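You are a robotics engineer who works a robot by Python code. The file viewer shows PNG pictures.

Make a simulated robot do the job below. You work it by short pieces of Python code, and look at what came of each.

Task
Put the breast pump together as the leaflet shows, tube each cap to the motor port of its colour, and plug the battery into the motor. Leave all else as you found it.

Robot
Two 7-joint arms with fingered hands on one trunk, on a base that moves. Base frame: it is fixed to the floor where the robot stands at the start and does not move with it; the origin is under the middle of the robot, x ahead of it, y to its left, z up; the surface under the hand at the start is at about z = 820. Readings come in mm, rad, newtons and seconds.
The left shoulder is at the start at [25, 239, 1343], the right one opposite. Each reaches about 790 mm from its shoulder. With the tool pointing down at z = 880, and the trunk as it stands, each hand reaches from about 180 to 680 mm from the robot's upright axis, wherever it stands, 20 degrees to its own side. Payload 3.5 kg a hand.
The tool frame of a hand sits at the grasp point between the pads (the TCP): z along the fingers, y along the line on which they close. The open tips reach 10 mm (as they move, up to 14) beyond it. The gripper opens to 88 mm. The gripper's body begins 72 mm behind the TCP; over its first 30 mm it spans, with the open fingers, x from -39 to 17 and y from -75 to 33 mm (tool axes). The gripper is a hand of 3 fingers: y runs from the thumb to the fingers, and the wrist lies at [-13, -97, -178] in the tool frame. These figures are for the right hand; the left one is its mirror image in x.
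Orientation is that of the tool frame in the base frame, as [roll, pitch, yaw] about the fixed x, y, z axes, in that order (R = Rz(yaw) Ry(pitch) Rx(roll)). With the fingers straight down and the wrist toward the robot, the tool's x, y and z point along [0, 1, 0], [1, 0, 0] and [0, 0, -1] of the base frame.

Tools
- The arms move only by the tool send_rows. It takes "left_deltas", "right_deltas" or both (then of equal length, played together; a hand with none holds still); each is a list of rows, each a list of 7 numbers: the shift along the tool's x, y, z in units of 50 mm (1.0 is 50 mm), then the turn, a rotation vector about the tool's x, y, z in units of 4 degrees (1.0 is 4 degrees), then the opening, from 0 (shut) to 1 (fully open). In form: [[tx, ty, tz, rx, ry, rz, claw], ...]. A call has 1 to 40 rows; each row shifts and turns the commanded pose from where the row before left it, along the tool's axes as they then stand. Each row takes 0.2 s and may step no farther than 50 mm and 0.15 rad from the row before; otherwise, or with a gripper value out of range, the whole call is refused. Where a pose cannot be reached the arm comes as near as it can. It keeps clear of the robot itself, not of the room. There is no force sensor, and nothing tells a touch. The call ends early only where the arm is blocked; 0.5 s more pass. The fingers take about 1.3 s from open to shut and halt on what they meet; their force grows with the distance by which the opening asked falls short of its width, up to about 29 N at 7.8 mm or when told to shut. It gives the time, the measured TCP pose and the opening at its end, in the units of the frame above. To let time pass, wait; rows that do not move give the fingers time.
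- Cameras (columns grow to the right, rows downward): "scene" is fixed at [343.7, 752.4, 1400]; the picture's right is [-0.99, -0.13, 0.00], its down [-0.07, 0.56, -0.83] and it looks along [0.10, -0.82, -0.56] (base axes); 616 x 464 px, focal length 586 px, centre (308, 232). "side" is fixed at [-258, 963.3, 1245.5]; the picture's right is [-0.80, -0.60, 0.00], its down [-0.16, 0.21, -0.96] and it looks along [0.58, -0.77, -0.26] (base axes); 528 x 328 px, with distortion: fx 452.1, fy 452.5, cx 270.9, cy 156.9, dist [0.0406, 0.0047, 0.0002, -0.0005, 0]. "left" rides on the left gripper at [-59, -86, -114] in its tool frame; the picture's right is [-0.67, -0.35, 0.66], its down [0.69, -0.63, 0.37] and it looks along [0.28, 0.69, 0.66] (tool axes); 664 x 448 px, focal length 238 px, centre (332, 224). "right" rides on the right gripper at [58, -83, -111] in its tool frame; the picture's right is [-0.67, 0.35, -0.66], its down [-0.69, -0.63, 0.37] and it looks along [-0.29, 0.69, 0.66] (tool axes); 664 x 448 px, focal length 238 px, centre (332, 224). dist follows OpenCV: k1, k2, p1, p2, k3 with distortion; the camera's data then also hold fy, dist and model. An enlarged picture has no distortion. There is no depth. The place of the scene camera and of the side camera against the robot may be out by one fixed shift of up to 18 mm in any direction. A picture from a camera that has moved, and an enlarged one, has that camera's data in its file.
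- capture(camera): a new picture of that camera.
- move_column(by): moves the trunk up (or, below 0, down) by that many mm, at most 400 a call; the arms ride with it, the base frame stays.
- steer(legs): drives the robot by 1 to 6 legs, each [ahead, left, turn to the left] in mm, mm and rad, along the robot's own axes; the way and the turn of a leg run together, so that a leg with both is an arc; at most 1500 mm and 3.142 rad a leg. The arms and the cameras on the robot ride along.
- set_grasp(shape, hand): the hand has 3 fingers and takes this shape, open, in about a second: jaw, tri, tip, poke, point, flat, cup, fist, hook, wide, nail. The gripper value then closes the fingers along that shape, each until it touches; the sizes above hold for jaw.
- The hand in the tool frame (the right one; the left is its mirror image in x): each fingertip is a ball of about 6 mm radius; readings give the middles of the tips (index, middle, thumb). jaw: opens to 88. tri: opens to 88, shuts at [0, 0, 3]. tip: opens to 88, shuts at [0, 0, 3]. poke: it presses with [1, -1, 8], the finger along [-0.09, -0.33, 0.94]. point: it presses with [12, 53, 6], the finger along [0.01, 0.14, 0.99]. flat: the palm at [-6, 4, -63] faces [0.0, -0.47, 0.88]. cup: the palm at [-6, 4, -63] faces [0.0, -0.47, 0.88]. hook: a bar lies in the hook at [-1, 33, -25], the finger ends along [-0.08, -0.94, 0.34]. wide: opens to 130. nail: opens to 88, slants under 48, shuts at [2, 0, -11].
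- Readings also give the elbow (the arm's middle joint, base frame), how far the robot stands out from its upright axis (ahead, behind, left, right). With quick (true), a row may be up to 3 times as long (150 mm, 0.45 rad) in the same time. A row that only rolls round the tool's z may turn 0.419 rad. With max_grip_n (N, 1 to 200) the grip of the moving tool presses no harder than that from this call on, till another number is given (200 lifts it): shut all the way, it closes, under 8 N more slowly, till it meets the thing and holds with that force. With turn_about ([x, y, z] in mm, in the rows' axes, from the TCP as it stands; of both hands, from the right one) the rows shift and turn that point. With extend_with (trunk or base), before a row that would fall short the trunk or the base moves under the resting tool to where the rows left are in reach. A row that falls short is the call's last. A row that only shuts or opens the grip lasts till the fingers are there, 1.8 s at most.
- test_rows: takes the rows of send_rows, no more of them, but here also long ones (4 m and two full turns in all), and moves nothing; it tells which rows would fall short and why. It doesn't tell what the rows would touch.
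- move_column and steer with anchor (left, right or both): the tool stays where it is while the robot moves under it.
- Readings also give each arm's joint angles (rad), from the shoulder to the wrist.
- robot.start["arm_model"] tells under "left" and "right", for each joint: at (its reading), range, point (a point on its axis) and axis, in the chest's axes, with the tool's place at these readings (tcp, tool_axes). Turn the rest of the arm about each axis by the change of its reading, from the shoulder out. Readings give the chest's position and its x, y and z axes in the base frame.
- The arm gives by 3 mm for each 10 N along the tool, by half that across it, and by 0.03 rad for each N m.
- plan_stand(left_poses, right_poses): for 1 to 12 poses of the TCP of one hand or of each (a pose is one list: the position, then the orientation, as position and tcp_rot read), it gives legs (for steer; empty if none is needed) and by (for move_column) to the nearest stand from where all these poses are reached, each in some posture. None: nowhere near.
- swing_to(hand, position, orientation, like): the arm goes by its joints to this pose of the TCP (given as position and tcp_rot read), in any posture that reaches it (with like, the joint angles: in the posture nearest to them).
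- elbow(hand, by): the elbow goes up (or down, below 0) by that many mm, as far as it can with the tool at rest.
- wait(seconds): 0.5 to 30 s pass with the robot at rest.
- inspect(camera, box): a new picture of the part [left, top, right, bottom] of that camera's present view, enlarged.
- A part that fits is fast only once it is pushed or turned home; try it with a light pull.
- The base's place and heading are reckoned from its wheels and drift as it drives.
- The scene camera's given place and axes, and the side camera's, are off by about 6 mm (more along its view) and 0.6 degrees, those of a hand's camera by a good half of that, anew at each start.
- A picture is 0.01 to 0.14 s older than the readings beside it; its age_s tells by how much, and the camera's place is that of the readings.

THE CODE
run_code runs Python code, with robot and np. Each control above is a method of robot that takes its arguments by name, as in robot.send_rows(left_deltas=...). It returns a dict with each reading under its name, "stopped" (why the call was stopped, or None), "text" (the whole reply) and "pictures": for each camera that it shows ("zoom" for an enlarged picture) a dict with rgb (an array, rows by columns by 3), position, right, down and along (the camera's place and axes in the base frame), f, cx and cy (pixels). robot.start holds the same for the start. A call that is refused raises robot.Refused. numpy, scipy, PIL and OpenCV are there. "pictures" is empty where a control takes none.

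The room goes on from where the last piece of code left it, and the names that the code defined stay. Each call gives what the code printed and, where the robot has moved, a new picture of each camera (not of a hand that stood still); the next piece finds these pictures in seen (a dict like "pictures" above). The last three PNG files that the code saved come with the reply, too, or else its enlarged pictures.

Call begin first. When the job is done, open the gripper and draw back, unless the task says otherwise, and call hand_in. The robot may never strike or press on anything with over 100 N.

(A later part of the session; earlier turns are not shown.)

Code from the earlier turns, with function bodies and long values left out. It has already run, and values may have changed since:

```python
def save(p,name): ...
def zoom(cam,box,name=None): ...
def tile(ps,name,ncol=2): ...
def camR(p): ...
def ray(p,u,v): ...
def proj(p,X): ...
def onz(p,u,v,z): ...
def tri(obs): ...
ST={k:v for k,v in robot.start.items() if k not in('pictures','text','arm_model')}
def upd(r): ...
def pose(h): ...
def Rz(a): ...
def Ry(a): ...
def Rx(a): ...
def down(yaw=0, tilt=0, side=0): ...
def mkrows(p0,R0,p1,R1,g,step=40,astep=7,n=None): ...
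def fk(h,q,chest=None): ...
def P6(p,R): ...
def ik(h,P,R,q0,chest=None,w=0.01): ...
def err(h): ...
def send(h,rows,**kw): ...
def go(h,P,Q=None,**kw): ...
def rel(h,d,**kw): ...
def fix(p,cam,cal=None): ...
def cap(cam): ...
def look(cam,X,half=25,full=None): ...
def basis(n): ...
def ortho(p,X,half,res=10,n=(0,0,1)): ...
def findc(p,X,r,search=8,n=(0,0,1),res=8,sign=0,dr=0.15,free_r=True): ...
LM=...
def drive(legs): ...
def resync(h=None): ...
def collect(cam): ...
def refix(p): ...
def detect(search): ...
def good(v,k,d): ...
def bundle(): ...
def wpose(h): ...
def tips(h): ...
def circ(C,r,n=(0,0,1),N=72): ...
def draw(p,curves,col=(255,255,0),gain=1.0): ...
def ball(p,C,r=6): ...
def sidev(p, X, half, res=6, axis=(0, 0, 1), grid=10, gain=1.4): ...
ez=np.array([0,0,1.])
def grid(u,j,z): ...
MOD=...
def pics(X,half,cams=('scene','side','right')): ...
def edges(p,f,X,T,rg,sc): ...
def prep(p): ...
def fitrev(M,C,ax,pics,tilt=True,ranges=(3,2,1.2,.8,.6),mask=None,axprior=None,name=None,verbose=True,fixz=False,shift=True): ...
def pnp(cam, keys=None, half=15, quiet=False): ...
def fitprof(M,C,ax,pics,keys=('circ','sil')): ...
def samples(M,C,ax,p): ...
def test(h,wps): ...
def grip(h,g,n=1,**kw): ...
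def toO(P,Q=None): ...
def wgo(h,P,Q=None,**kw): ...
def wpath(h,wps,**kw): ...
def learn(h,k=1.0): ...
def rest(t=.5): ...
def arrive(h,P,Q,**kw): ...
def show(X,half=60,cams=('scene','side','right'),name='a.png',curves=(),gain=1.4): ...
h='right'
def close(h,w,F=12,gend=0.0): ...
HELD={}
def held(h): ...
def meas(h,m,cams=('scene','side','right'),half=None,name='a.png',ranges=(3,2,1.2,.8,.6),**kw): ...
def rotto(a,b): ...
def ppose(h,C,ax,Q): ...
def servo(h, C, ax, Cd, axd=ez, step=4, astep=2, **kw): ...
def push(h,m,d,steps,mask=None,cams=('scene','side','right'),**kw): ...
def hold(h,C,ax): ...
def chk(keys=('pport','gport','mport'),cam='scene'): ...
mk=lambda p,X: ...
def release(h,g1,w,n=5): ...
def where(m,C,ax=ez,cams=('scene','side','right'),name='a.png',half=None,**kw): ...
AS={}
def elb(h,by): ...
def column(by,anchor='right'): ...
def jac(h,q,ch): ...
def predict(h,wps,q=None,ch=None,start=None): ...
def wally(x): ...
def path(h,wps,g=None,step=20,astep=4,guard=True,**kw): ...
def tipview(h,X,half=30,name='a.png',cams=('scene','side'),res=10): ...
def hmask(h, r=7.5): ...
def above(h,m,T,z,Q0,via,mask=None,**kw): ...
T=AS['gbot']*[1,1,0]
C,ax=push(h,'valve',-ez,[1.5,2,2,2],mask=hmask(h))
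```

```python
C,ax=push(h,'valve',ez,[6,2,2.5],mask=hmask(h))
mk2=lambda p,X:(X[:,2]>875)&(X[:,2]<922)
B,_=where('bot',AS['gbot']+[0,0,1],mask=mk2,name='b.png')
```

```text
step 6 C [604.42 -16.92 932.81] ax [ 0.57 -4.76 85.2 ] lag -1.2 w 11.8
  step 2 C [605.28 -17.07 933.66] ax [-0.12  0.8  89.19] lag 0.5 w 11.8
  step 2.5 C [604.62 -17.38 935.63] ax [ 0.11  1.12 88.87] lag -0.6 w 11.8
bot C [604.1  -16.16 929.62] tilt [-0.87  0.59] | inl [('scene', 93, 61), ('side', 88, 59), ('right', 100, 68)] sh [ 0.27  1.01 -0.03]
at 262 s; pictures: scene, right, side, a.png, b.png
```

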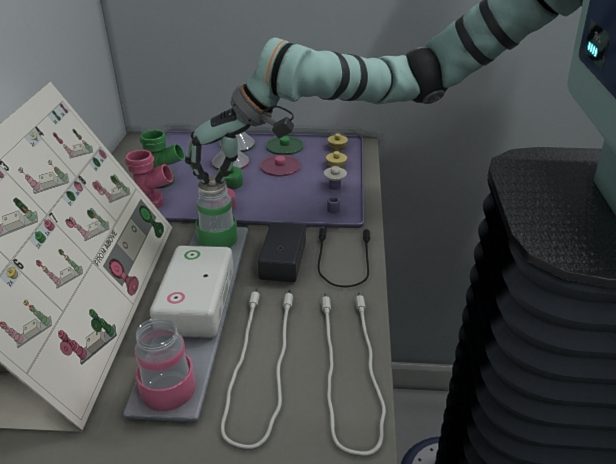

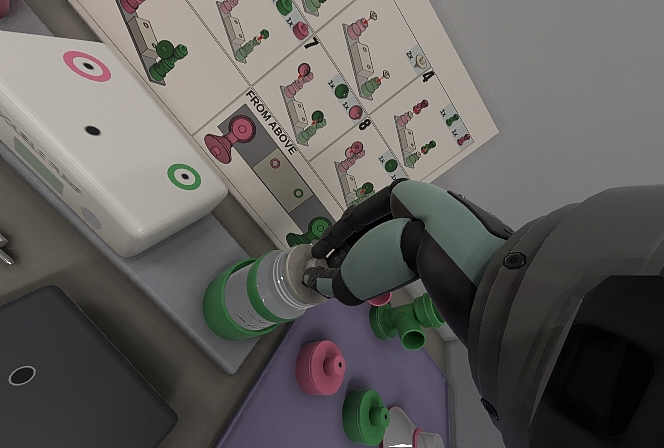

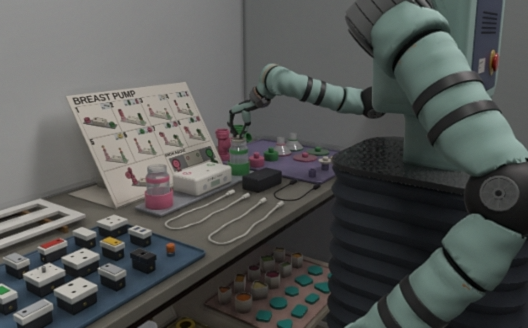

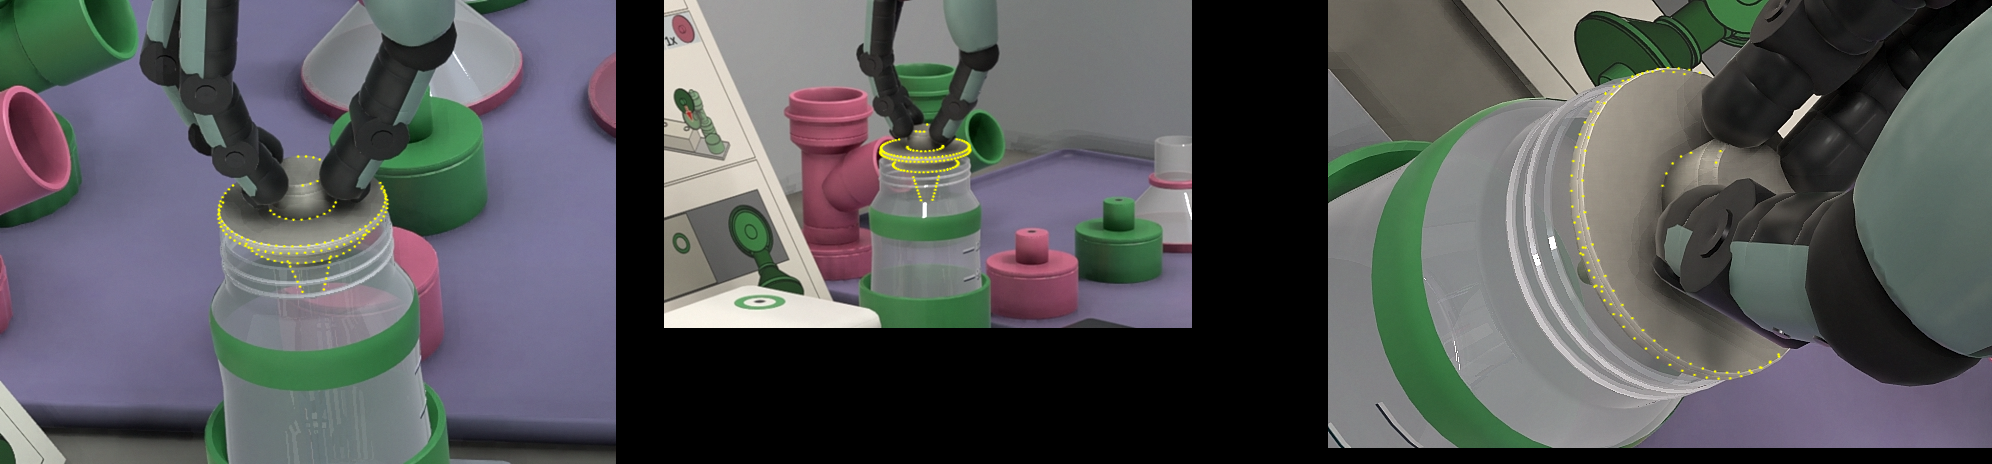

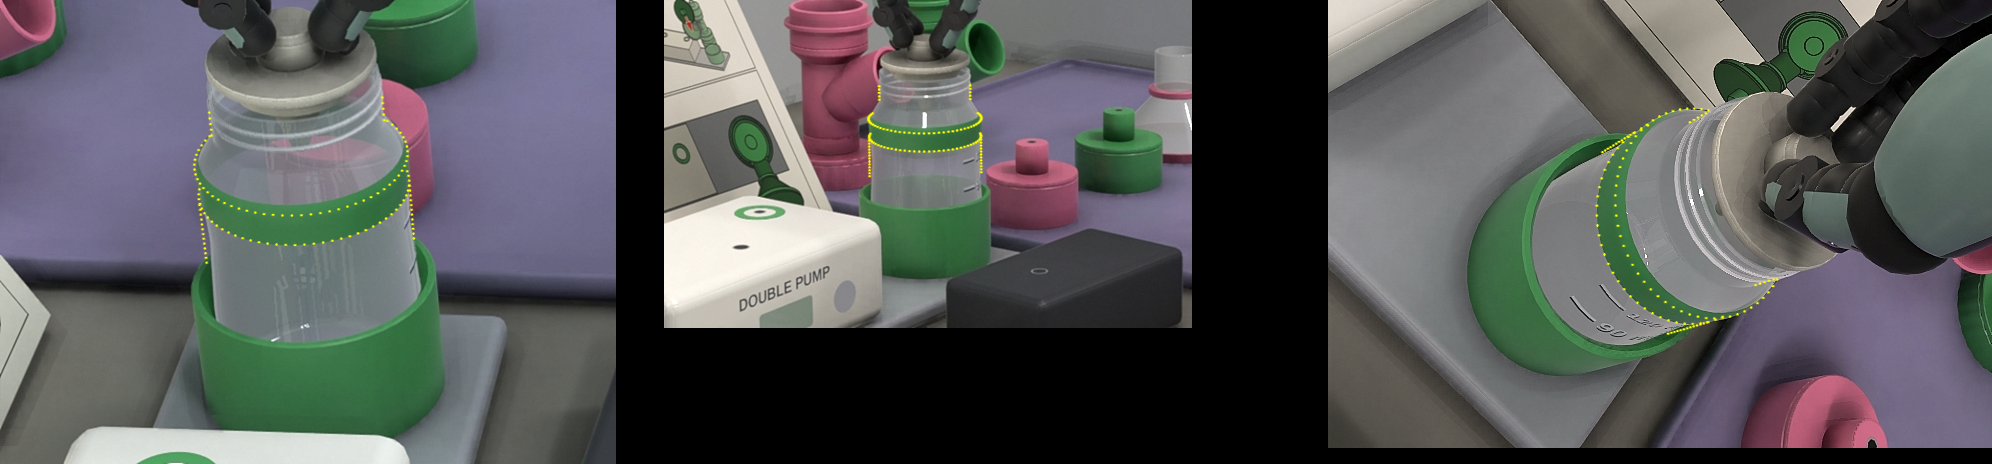

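```python
B,_=where('bot',AS['gbot'],mask=mk2,name='b.png',tilt=False);T=B*[1,1,0]
servo(h,C,ax,T+[0,0,933.5],step=2);C,ax=meas(h,'valve',mask=hmask(h))
servo(h,C,ax,T+[0,0,931.5],step=2);C,ax=meas(h,'valve',mask=hmask(h))
release(h,.36,16,6)
rel(h,[0,0,15],step=3);rel(h,[0,0,50],step=10);rest()
AS['gvalve'],_=where('valve',T+[0,0,932]);AS['gbot'],_=where('bot',B,mask=mk2,name='b.png',tilt=False)
```

```text
bot C [604.48 -16.73 929.2 ] tilt [0. 0.] | inl [('scene', 91, 64), ('side', 72, 49), ('right', 100, 73)] sh [ 0.13  0.72 -0.03]
valve C [604.15 -16.2  933.6 ] tilt [-1.16 -1.7 ] | inl [('scene', 133, 75), ('side', 106, 55), ('right', 88, 61)] sh [-0.08 -0.56 -0.02]
valve C [604.28 -17.02 932.11] tilt [ 0.22 -0.52] | inl [('scene', 131, 79), ('side', 130, 75), ('right', 96, 79)] sh [0.52 0.56 0.29]
right open 31.8
right at [602.5 -14.  960.4] err [ 2.54 -0.4  -0.26] [ 0.25  0.01 -0.18] w 31.8 elb [284.8, -226.4, 1057.5]
right at [ 601.   -14.9 1009.7] err [ 1.04 -1.3  -0.96] [ 0.08 -0.02 -0.18] w 31.9 elb [297.8, -227.6, 1070.1]
valve C [604.58 -16.99 931.98] tilt [0.06 0.48] | inl [('scene', 170, 141), ('side', 129, 65), ('right', 160, 129)] sh [-0.09  0.34  0.01]
bot C [604.42 -16.36 929.32] tilt [0. 0.] | inl [('scene', 94, 58), ('side', 78, 56), ('right', 108, 73)] sh [-0.1   0.21  0.12]
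at 271 s; pictures: scene, right, side, a.png, b.png
```

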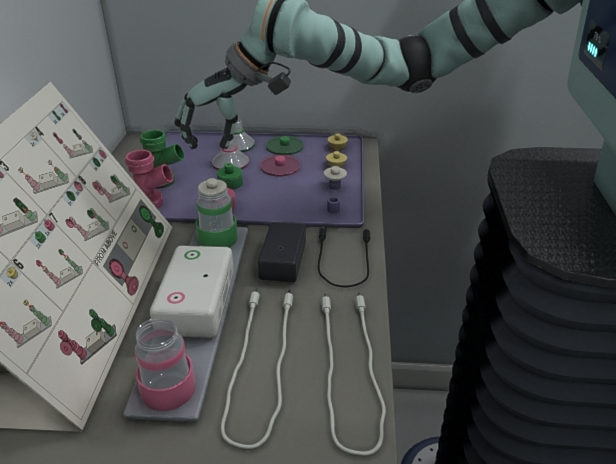

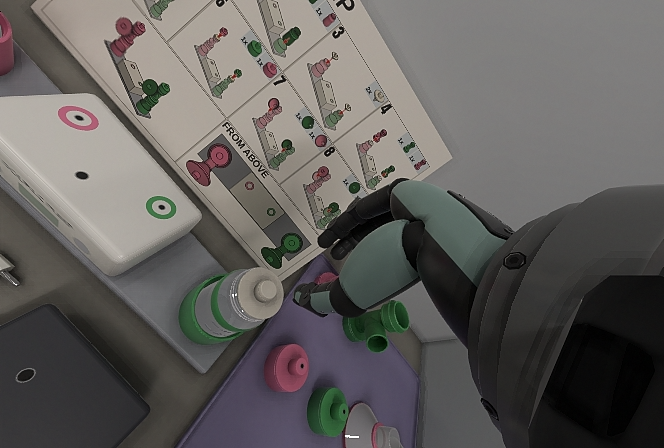

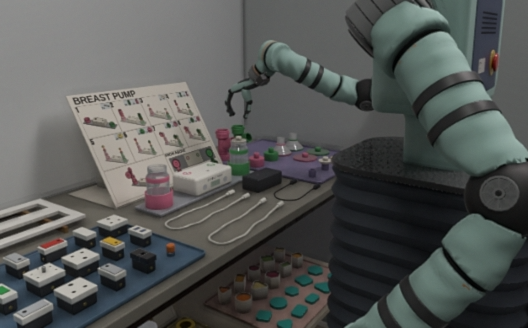

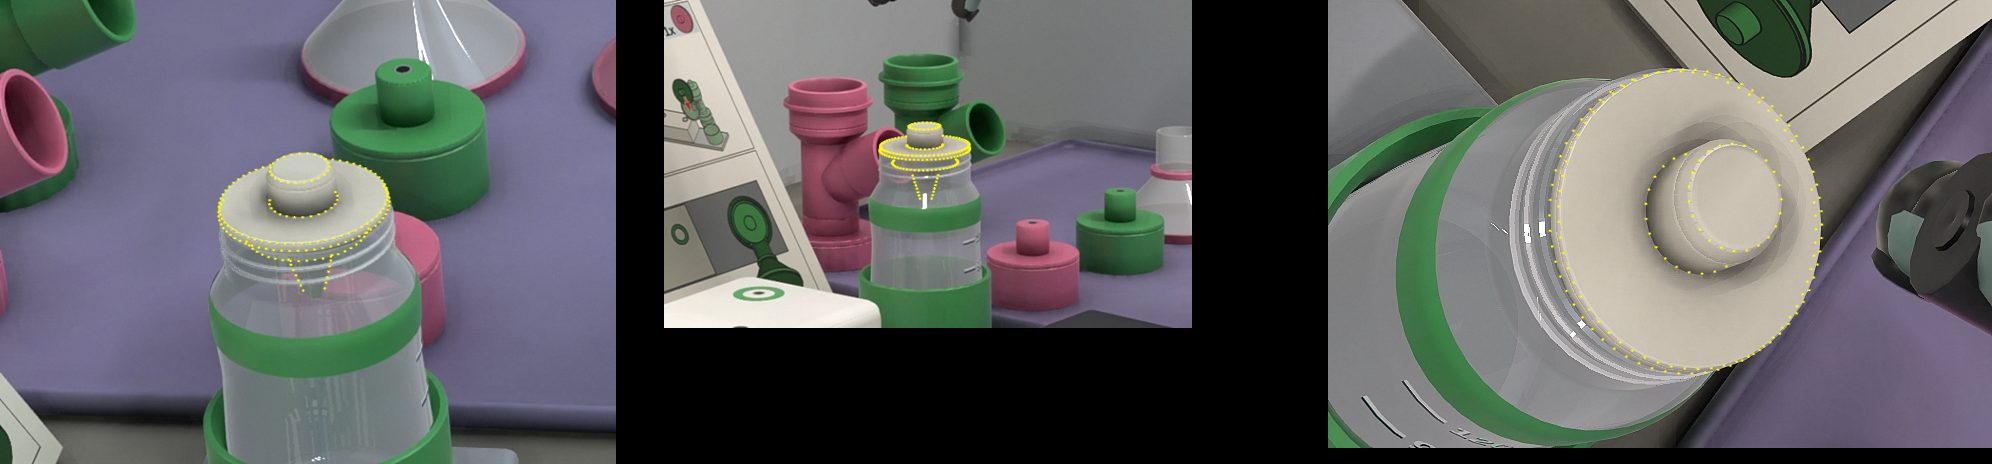

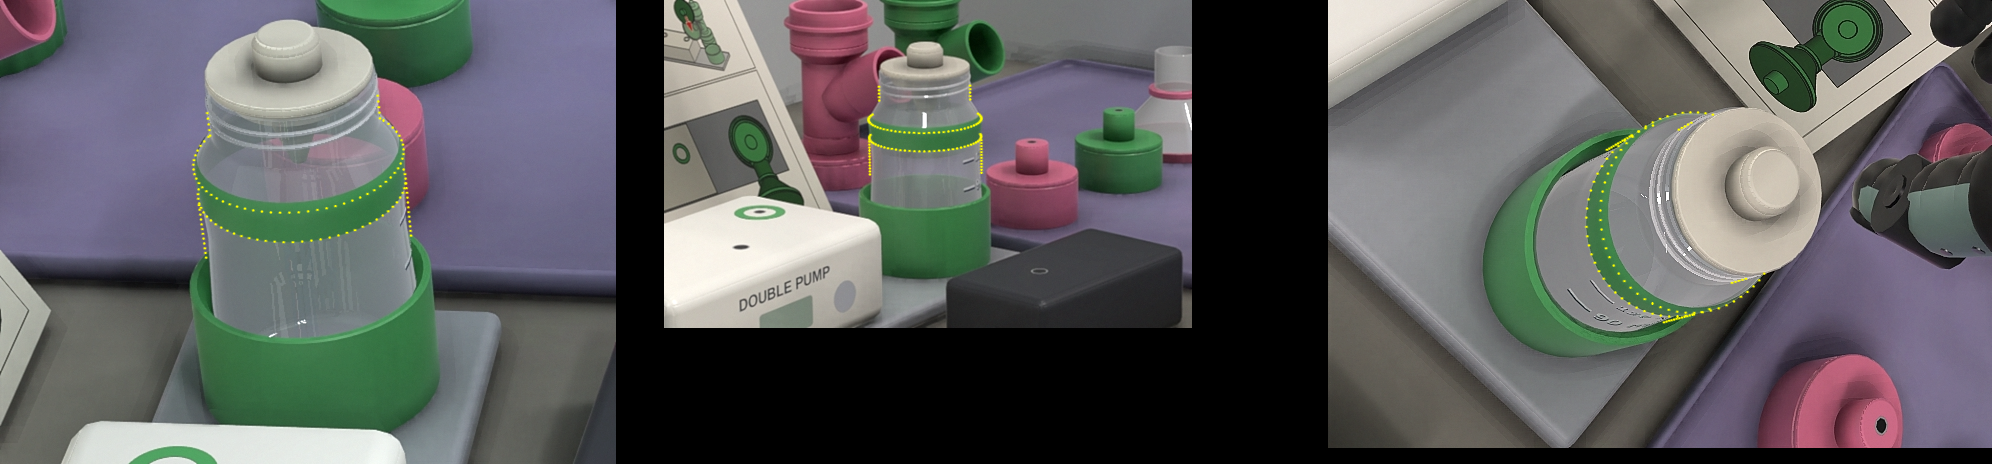

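```python
wgo(h,[560,-100,1020],down(10,0))
column(-90)
print(test('right',[([570,100,1020],down(20,0)),([583,303,1000],down(35,0)),([583,303,935],down(35,0))]))
wp=[([427,-226,960],down(5,0)),([427,-226,863],down(5,0))]
print(test('right',wp));o=predict(h,wp);print(o[0],o[len(o)//2],o[-1])
```

```text
right at [ 560.6  -99.2 1018.5] err [ 0.63  1.45 -1.39] [ 0.04  0.14 -0.2 ] w 31.9 elb [267.1, -287.7, 1063.9]
chest [30.3, 72.5, 1167.5] None [561.6, -100.9, 1018.8] [320.5, -297.2, 1017.1] [84.6, 519.4, 570.8] [-241.0, 213.0]
every row is in reach
every row is in reach
(array([ 0.82,  0.68, -0.23,  2.  ,  1.47, -2.24,  1.37]), array([ 308.48, -303.88, 1010.29]), array([ 457.51, -138.57, 1192.08])) (array([ 0.31,  0.83,  0.08,  2.36,  1.51, -2.16,  1.29]), array([ 179.43, -377.02,  971.79]), array([ 352.58, -228.94, 1146.94])) (array([ 0.02,  0.56,  0.11,  2.3 ,  1.07, -1.81,  0.83]), array([  88.99, -328.17,  910.04]), array([ 331.64, -247.05, 1040.91]))
at 275 s; pictures: scene, right, left, side
```

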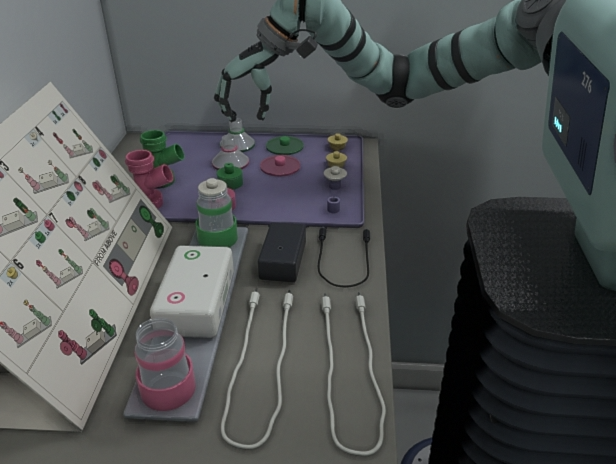

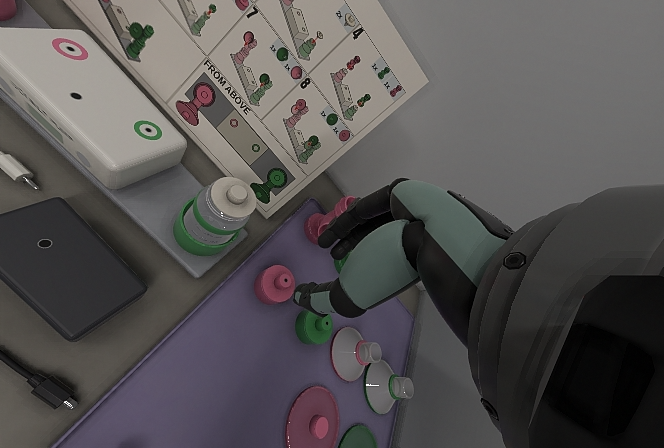

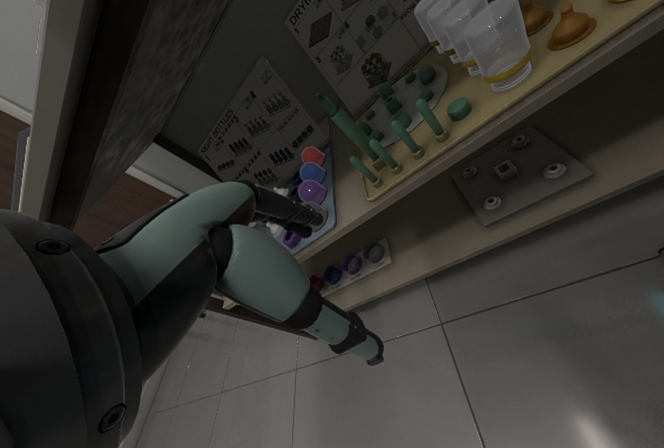

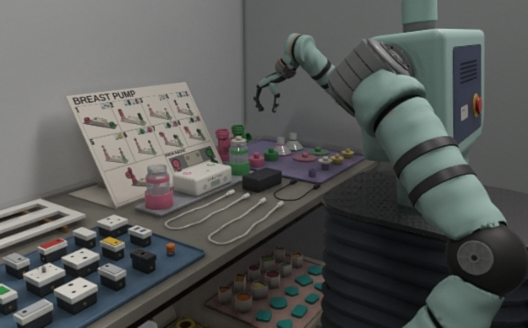

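```python
elb(h,-20)
Q=down(5,0);Pg=LM['w2']+[0,0,9.0]+Q[:,0]*1.2
wgo(h,[490,-190,960],Q,g=.3)
wgo(h,Pg+[0,0,70],Q,step=12)
arrive(h,Pg+[0,0,20],Q,step=8)
arrive(h,Pg+[0,0,5],Q,step=5)
wgo(h,Pg+[0,0,0.3],Q,step=2);rest()
tipview(h,Pg)
```

```text
elbow [319.8, -278.5, 999.3] [0.855, 0.571, -0.176, 1.965, 1.47, -2.361, 1.374] (array([-0.5, -0.2,  0.5]), array([0., 0., 0.]))
right at [ 490.  -190.2  961.6] err [ 0.  -0.2  1.6] [ 0.38 -0.4   0.22] w 27.2 elb [217.9, -329.5, 942.1]
right at [ 427.5 -225.9  933. ] err [ 0.06 -0.55  0.06] [ 0.27 -0.41  0.22] w 27.2 elb [137.2, -344.3, 917.8]
right arrived [ 426.3 -226.7  882.2] off [-1.14 -1.35 -0.74] [-0.25  0.19 -0.29] elb [106.8, -316.2, 901.1]
right arrived [ 428.9 -225.8  868.7] off [ 1.46 -0.45  0.76] [0.32 0.24 0.23] elb [99.9, -314.7, 896.9]
right at [ 429.6 -226.8  864.1] err [ 0.73 -0.56 -0.1 ] [0.27 0.21 0.13] w 27.2 elb [98.1, -306.9, 892.7]
[[ 448.19 -220.17  861.65]
 [ 449.58 -233.1   862.3 ]
 [ 411.65 -228.03  861.57]]
at 288 s; pictures: scene, right, side, a.png
```

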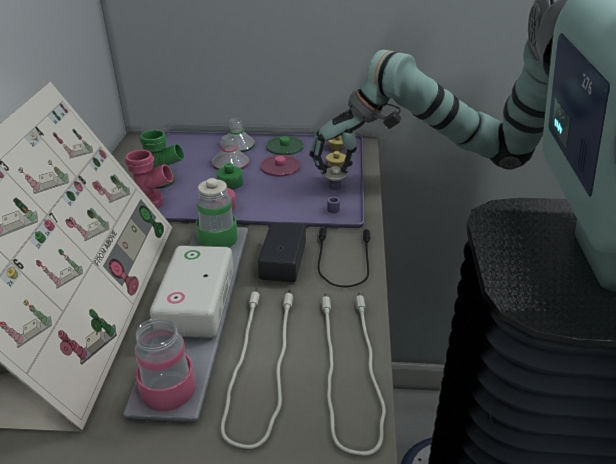

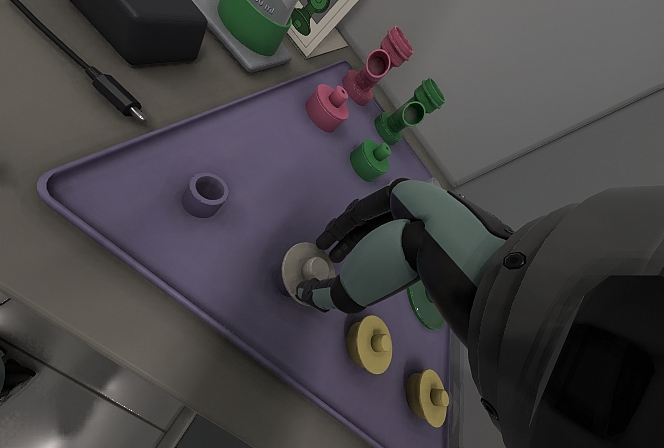

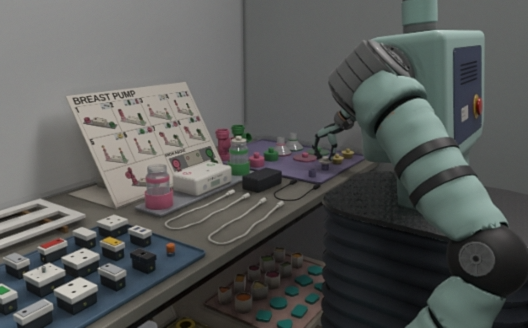

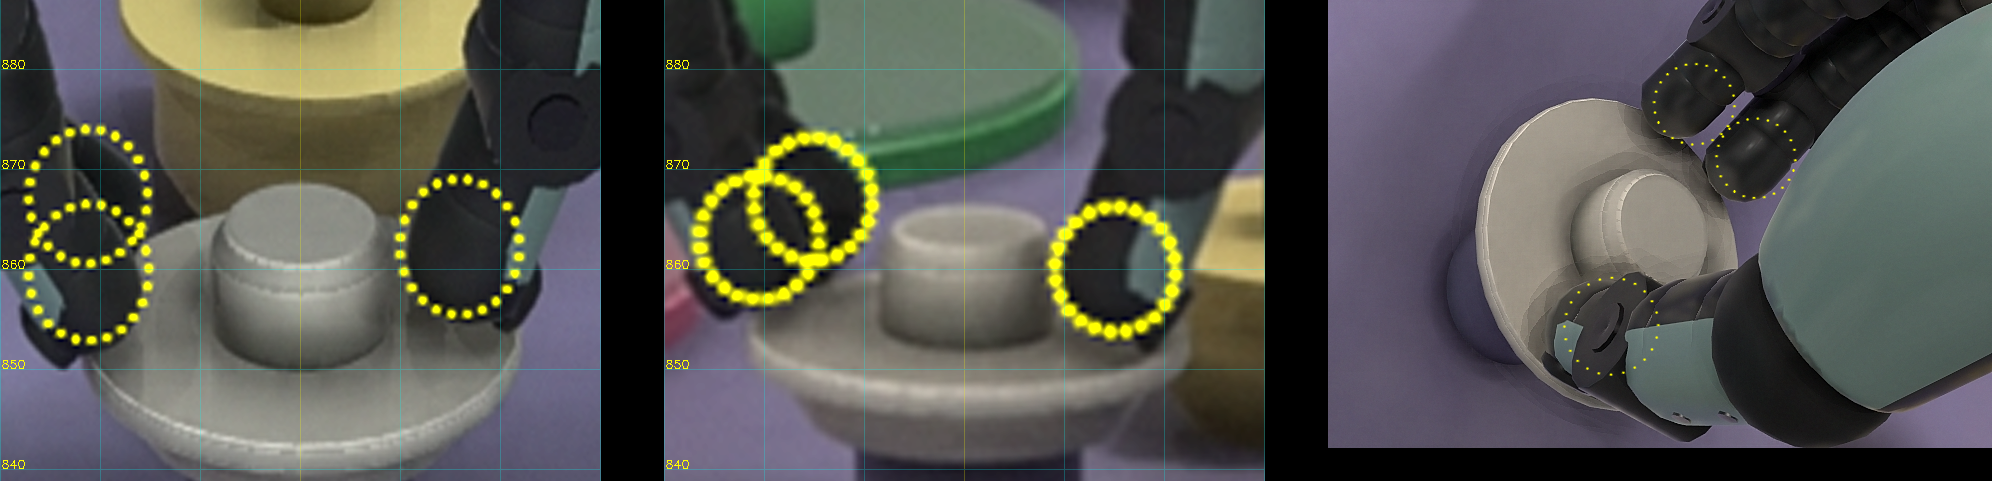

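```python
rel(h,[-2.2,.8,-1.3],quiet=True);rest()
close(h,18,5);hold(h,LM['w2'],ez);print(HELD[h])
rel(h,[0,0,10],step=3);rel(h,[0,0,35],step=6);rest()
HELD[h]=(HELD[h][0]+[0,0,1.5],HELD[h][1])
C,ax=meas(h,'valve',mask=hmask(h));print(HELD[h])
```

```text
right closed 24.5 [[5.1, 14.5, 2.5], [-10.2, 17.3, 3.1], [0.0, -17.9, 2.1]]
(array([-2.08,  2.26, 11.06]), array([ 0.,  0., -1.]))
right at [ 425.7 -226.3  872. ] err [-0.97 -0.86 -0.9 ] [ 0.18 -0.04  0.13] w 7.8 elb [98.5, -309.4, 893.7]
right at [ 428.5 -225.5  907.8] err [ 1.83 -0.06 -0.1 ] [ 0.18 -0.04  0.13] w 0.1 elb [123.6, -325.2, 904.6]
valve C [ 430.88 -230.07  894.44] tilt [ 0.82 -1.88] | inl [('scene', 39, 23), ('side', 57, 26), ('right', 12, 5)] sh [-0.19  0.03 -0.15]
(array([-4.8 ,  1.94, 13.45]), array([-0.03,  0.01, -1.  ]))
at 294 s; pictures: scene, right, side, a.png
```

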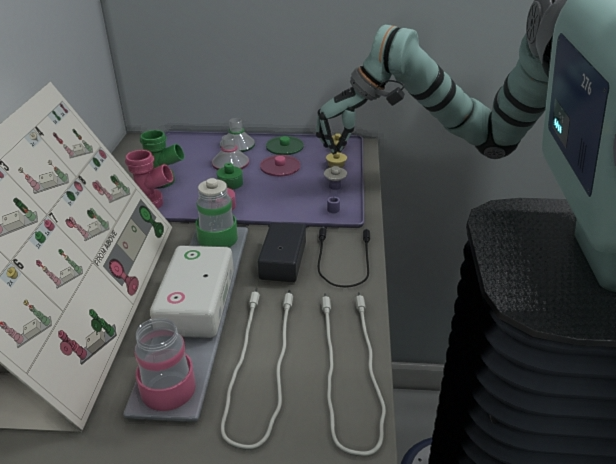

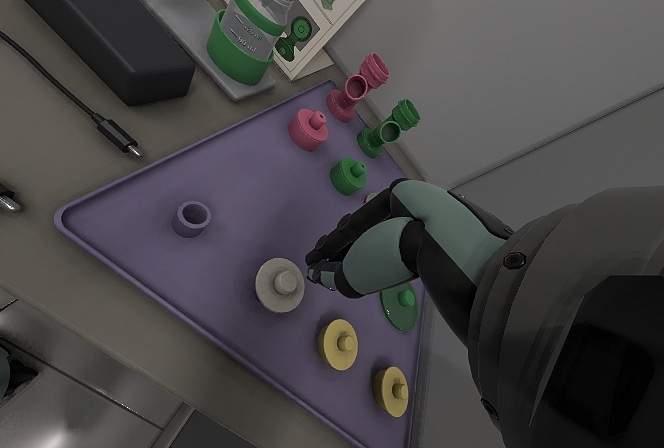

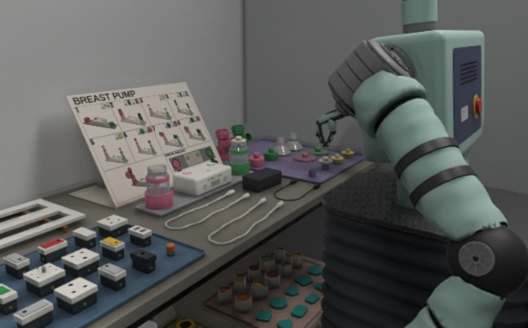

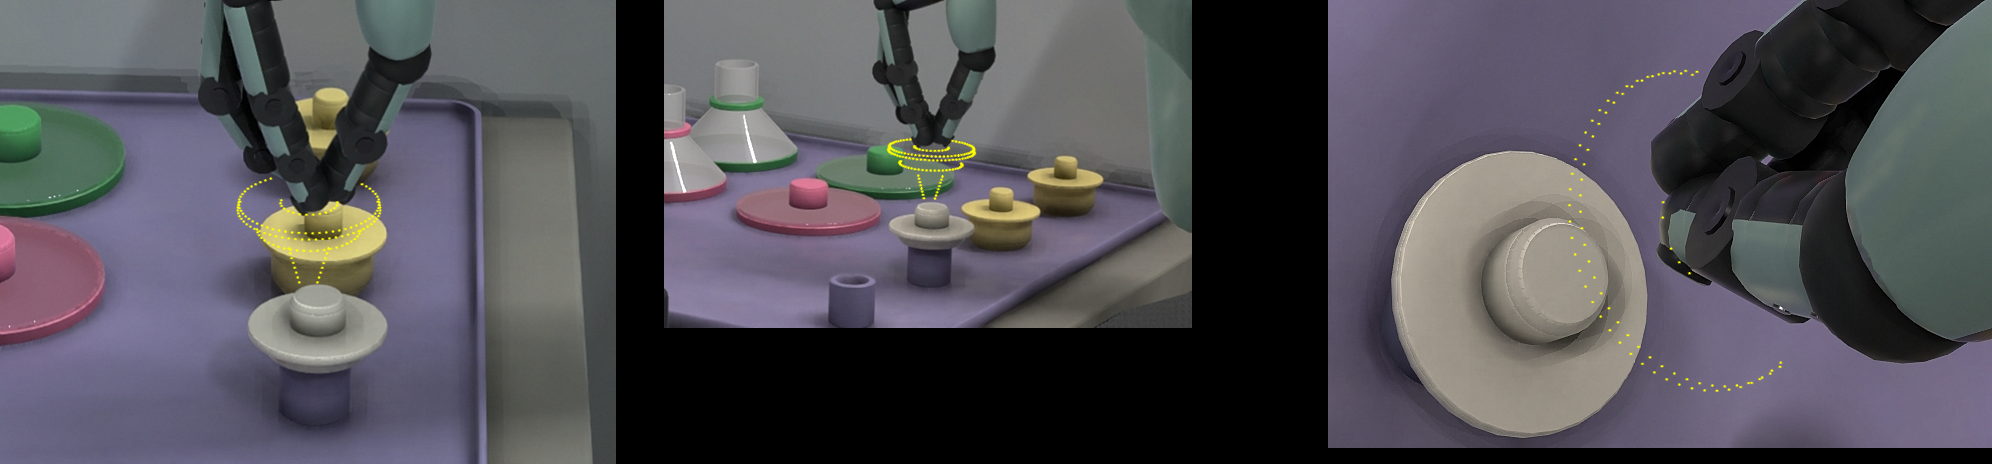

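```python
V,ax=where('valve',LM['w2'],name='b.png',cams=('scene','side','right'))
grip(h,.29,2,max_grip_n=8)
Pg=V+[0,0,10.8]+Q[:,0]*1.5
arrive(h,Pg+[0,0,5],Q,step=5)
wgo(h,Pg,Q,step=2);rest();print(wpose(h)[0]-V)
close(h,18,8);rest(1.0);print(ST['right_width'],wpose(h)[0]-V)
tipview(h,Pg)
```

```text
valve C [ 427.12 -226.47  853.94] tilt [0.04 0.83] | inl [('scene', 155, 131), ('side', 136, 91), ('right', 155, 132)] sh [ 0.03  0.27 -0.2 ]
right width 24.4 [[5.4, 17.3, 3.0], [-8.3, 19.1, 3.5], [-0.1, -18.3, 3.2]]
right arrived [ 428.6 -224.5  870.1] off [1.61 0.47 0.36] [-0.18  0.08 -0.18] elb [97.9, -308.2, 895.6]
right at [ 426.4 -224.2  865.5] err [-0.29 -0.73  0.44] [-0.08 -0.05  0.04] w 24.4 elb [96.4, -304.9, 892.7]
[-0.82  2.27 11.26]
right closed 15.9 [[5.0, 12.4, 3.0], [-9.3, 13.4, 3.2], [0.4, -11.2, 1.8]]
15.9 [-0.82  2.97 11.86]
[[ 437.88 -215.61  862.69]
 [ 441.   -231.2   863.44]
 [ 415.11 -224.05  863.99]]
at 303 s; pictures: scene, right, side, b.png, a.png
```

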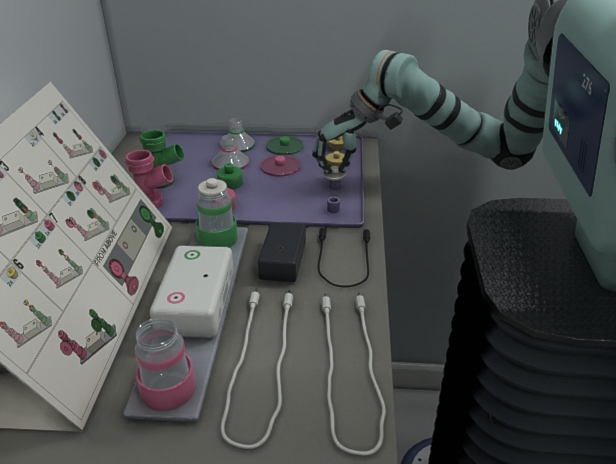

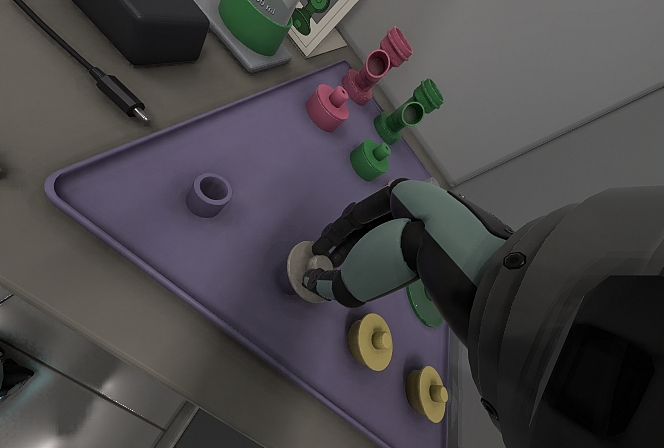

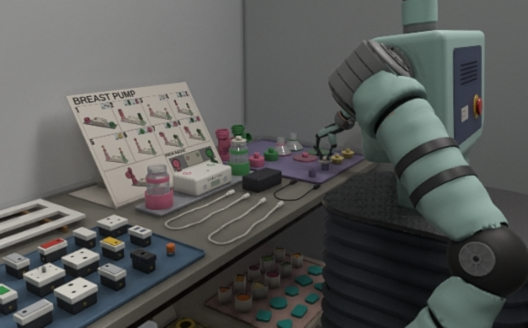

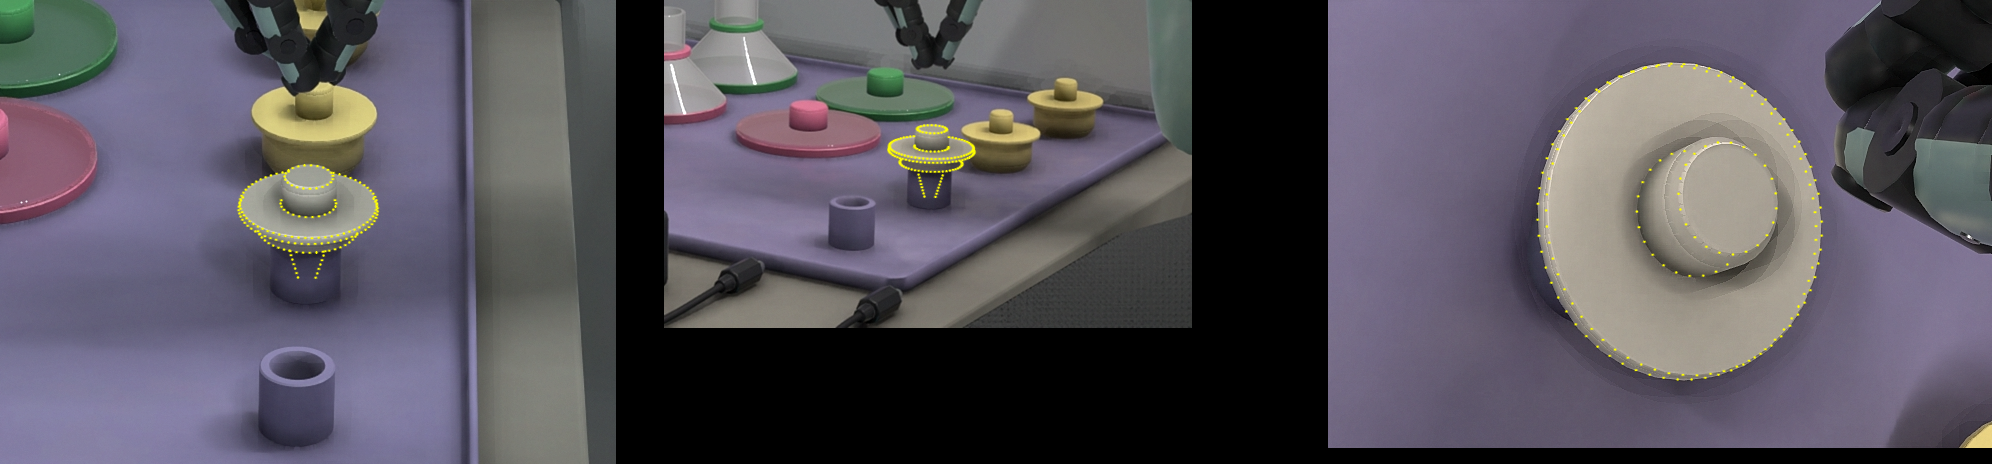

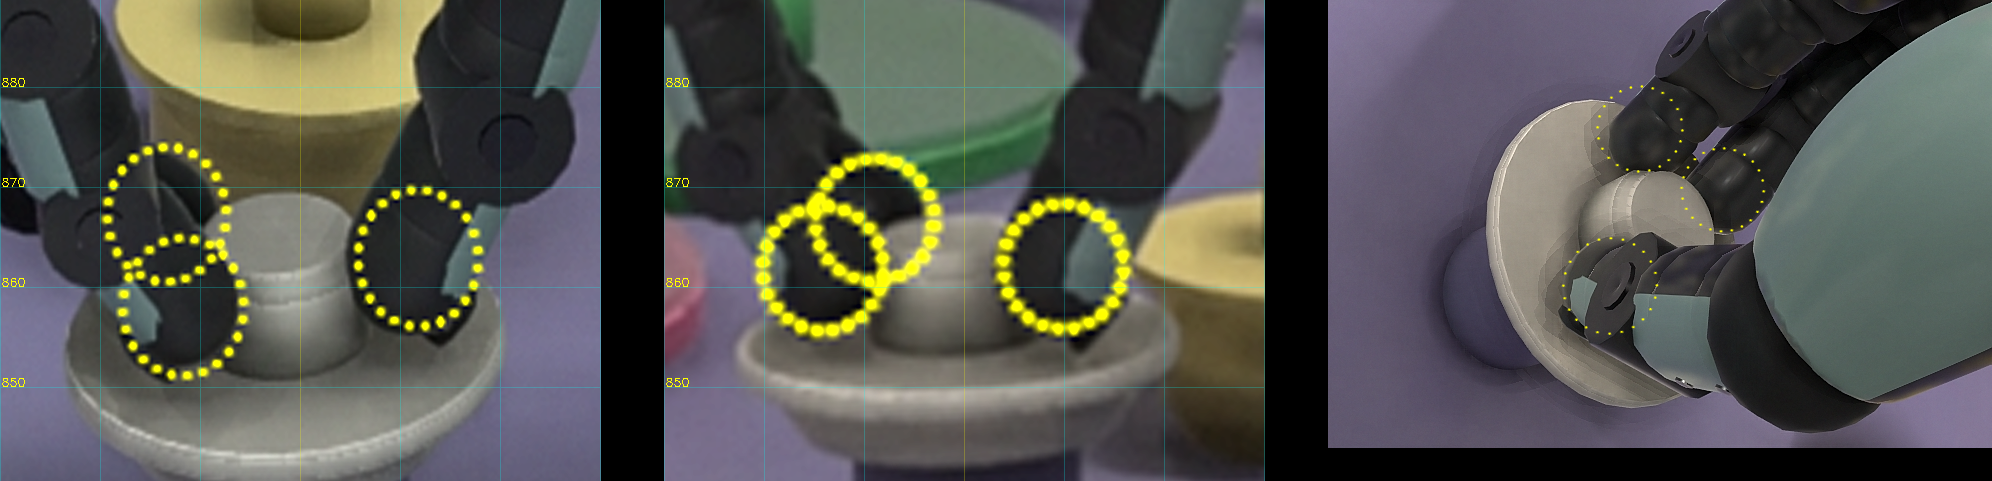

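```python
hold(h,V+[1.5,0,0],ez)
rel(h,[0,0,10],step=3);rel(h,[0,0,35],step=6);rest()
C,ax=meas(h,'valve',mask=hmask(h));print(HELD[h])
```

```text
right at [ 426.2 -224.3  875.9] err [-0.49 -0.83  0.84] [ 0.04 -0.1  -0.13] w 15.4 elb [100.9, -311.6, 897.7]
right at [ 426.1 -224.3  910.3] err [-0.59 -0.83  0.24] [ 0.04 -0.1  -0.13] w 14.9 elb [122.9, -324.5, 906.1]
valve C [ 429.76 -226.78  897.47] tilt [3.87 0.91] | inl [('scene', 138, 80), ('side', 127, 72), ('right', 82, 63)] sh [-0.12 -0.03 -0.06]
(array([-2.67,  3.55, 12.64]), array([ 0.01,  0.07, -1.  ]))
at 306 s; pictures: scene, right, side, a.png
```

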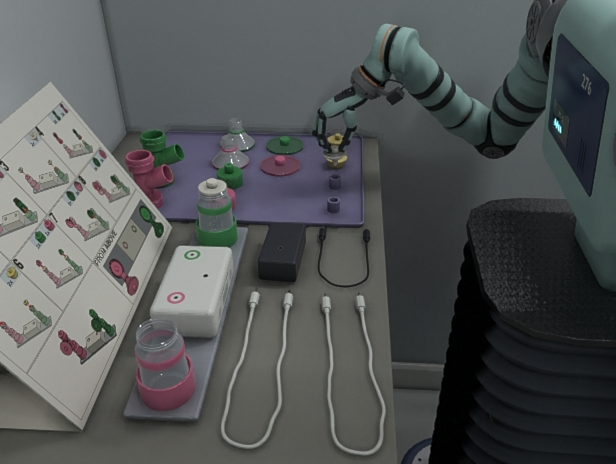

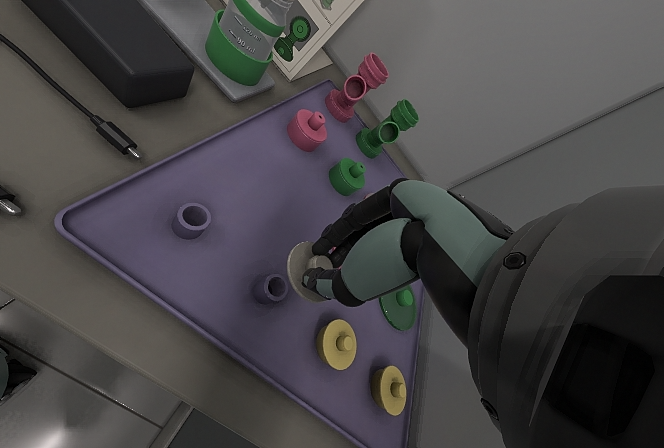

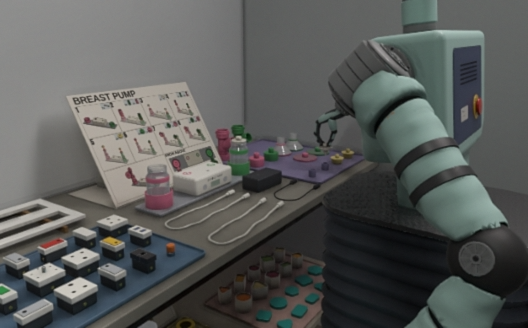

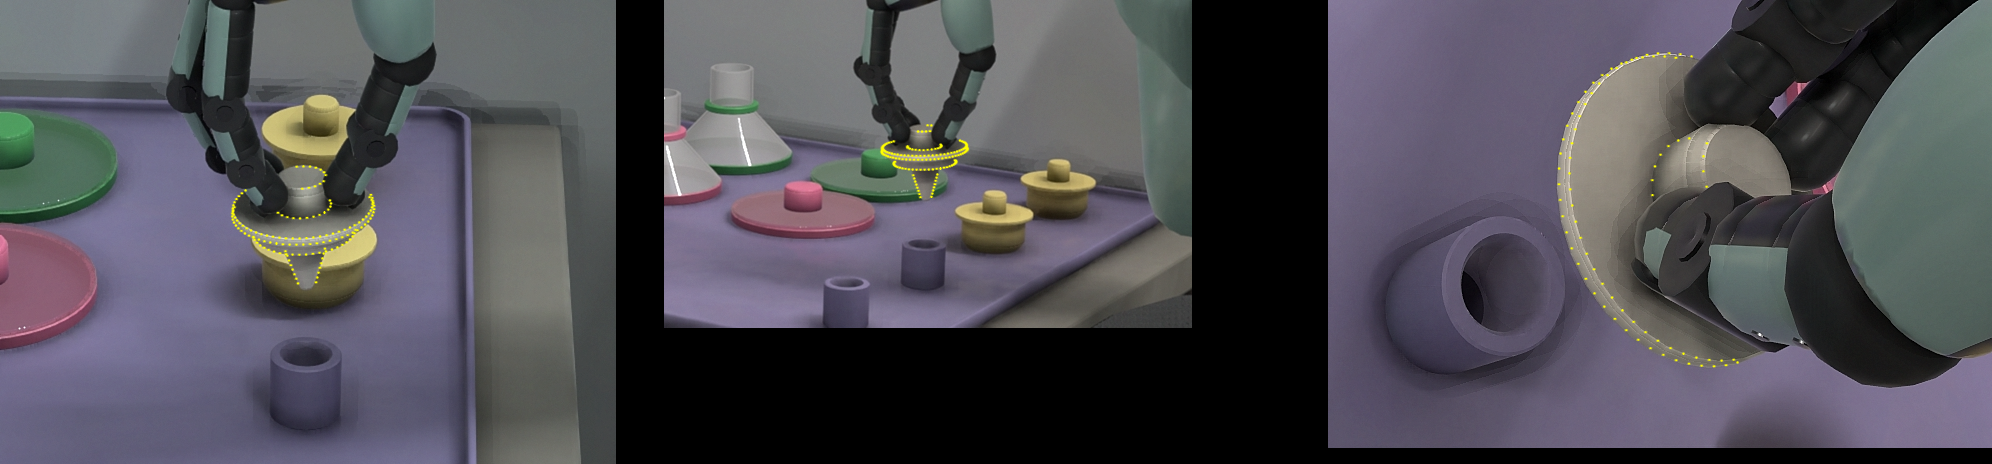

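```python
def carry(h,wps,wmin,step=12,astep=2.5):
    for P,Q in wps:
        wgo(h,P,Q,step=step,astep=astep)
        if ST[h+'_width']<wmin: raise Exception('grip slipping')
carry(h,[([470,-170,960],down(8,0)),([505,-60,985],down(15,0)),([520,80,1000],down(22,0)),([555,220,1010],down(30,0))],9)
T=AS['pbot']*[1,1,0]
C,ax=above(h,'valve',T,975,down(35,0),None,hmask(h))
servo(h,C,ax,T+[0,0,965]);C,ax=meas(h,'valve',mask=hmask(h))
servo(h,C,ax,T+[0,0,944]);C,ax=meas(h,'valve',mask=hmask(h))
```

```text
right at [ 471.1 -169.   960.7] err [ 1.4  -0.5   0.38] [-0.05  0.13 -0.1 ] w 13.7 elb [218.3, -327.8, 939.0]
right at [506.1 -59.7 984.9] err [ 1.4  -1.2  -0.42] [0.02 0.02 0.12] w 13.1 elb [296.5, -265.0, 961.2]
right at [ 520.1   81.9 1000.9] err [0.4  0.4  0.58] [ 0.02  0.01 -0.18] w 12.5 elb [342.0, -162.9, 990.8]
right at [ 552.4  221.8 1010.8] err [-2.3   0.3   0.48] [ 0.08  0.23 -0.15] w 10.8 elb [385.6, -96.1, 1093.5]
right at [ 578.3  304.1 1014.8] err [ 0.65 -1.03  2.09] [-0.11 -0.11 -0.18] w 9.9 elb [369.9, -23.5, 1136.4]
right at [579.3 305.6 988.5] err [1.65 0.47 0.79] [-0.11 -0.11 -0.18] w 9.9 elb [369.8, -27.7, 1133.3]
valve C [582.16 304.92 975.9 ] tilt [0.8  2.85] | inl [('scene', 122, 70), ('side', 105, 39), ('right', 84, 60)] sh [0.27 1.66 0.38]
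valve C [582.27 303.92 964.11] tilt [1.27 0.94] | inl [('scene', 122, 87), ('side', 118, 45), ('right', 87, 66)] sh [0.41 0.35 0.46]
valve C [583.89 303.51 944.25] tilt [ 2.06 -1.92] | inl [('scene', 110, 70), ('side', 129, 62), ('right', 80, 51)] sh [0.37 0.75 0.51]
at 324 s; pictures: scene, right, side, a.png
```

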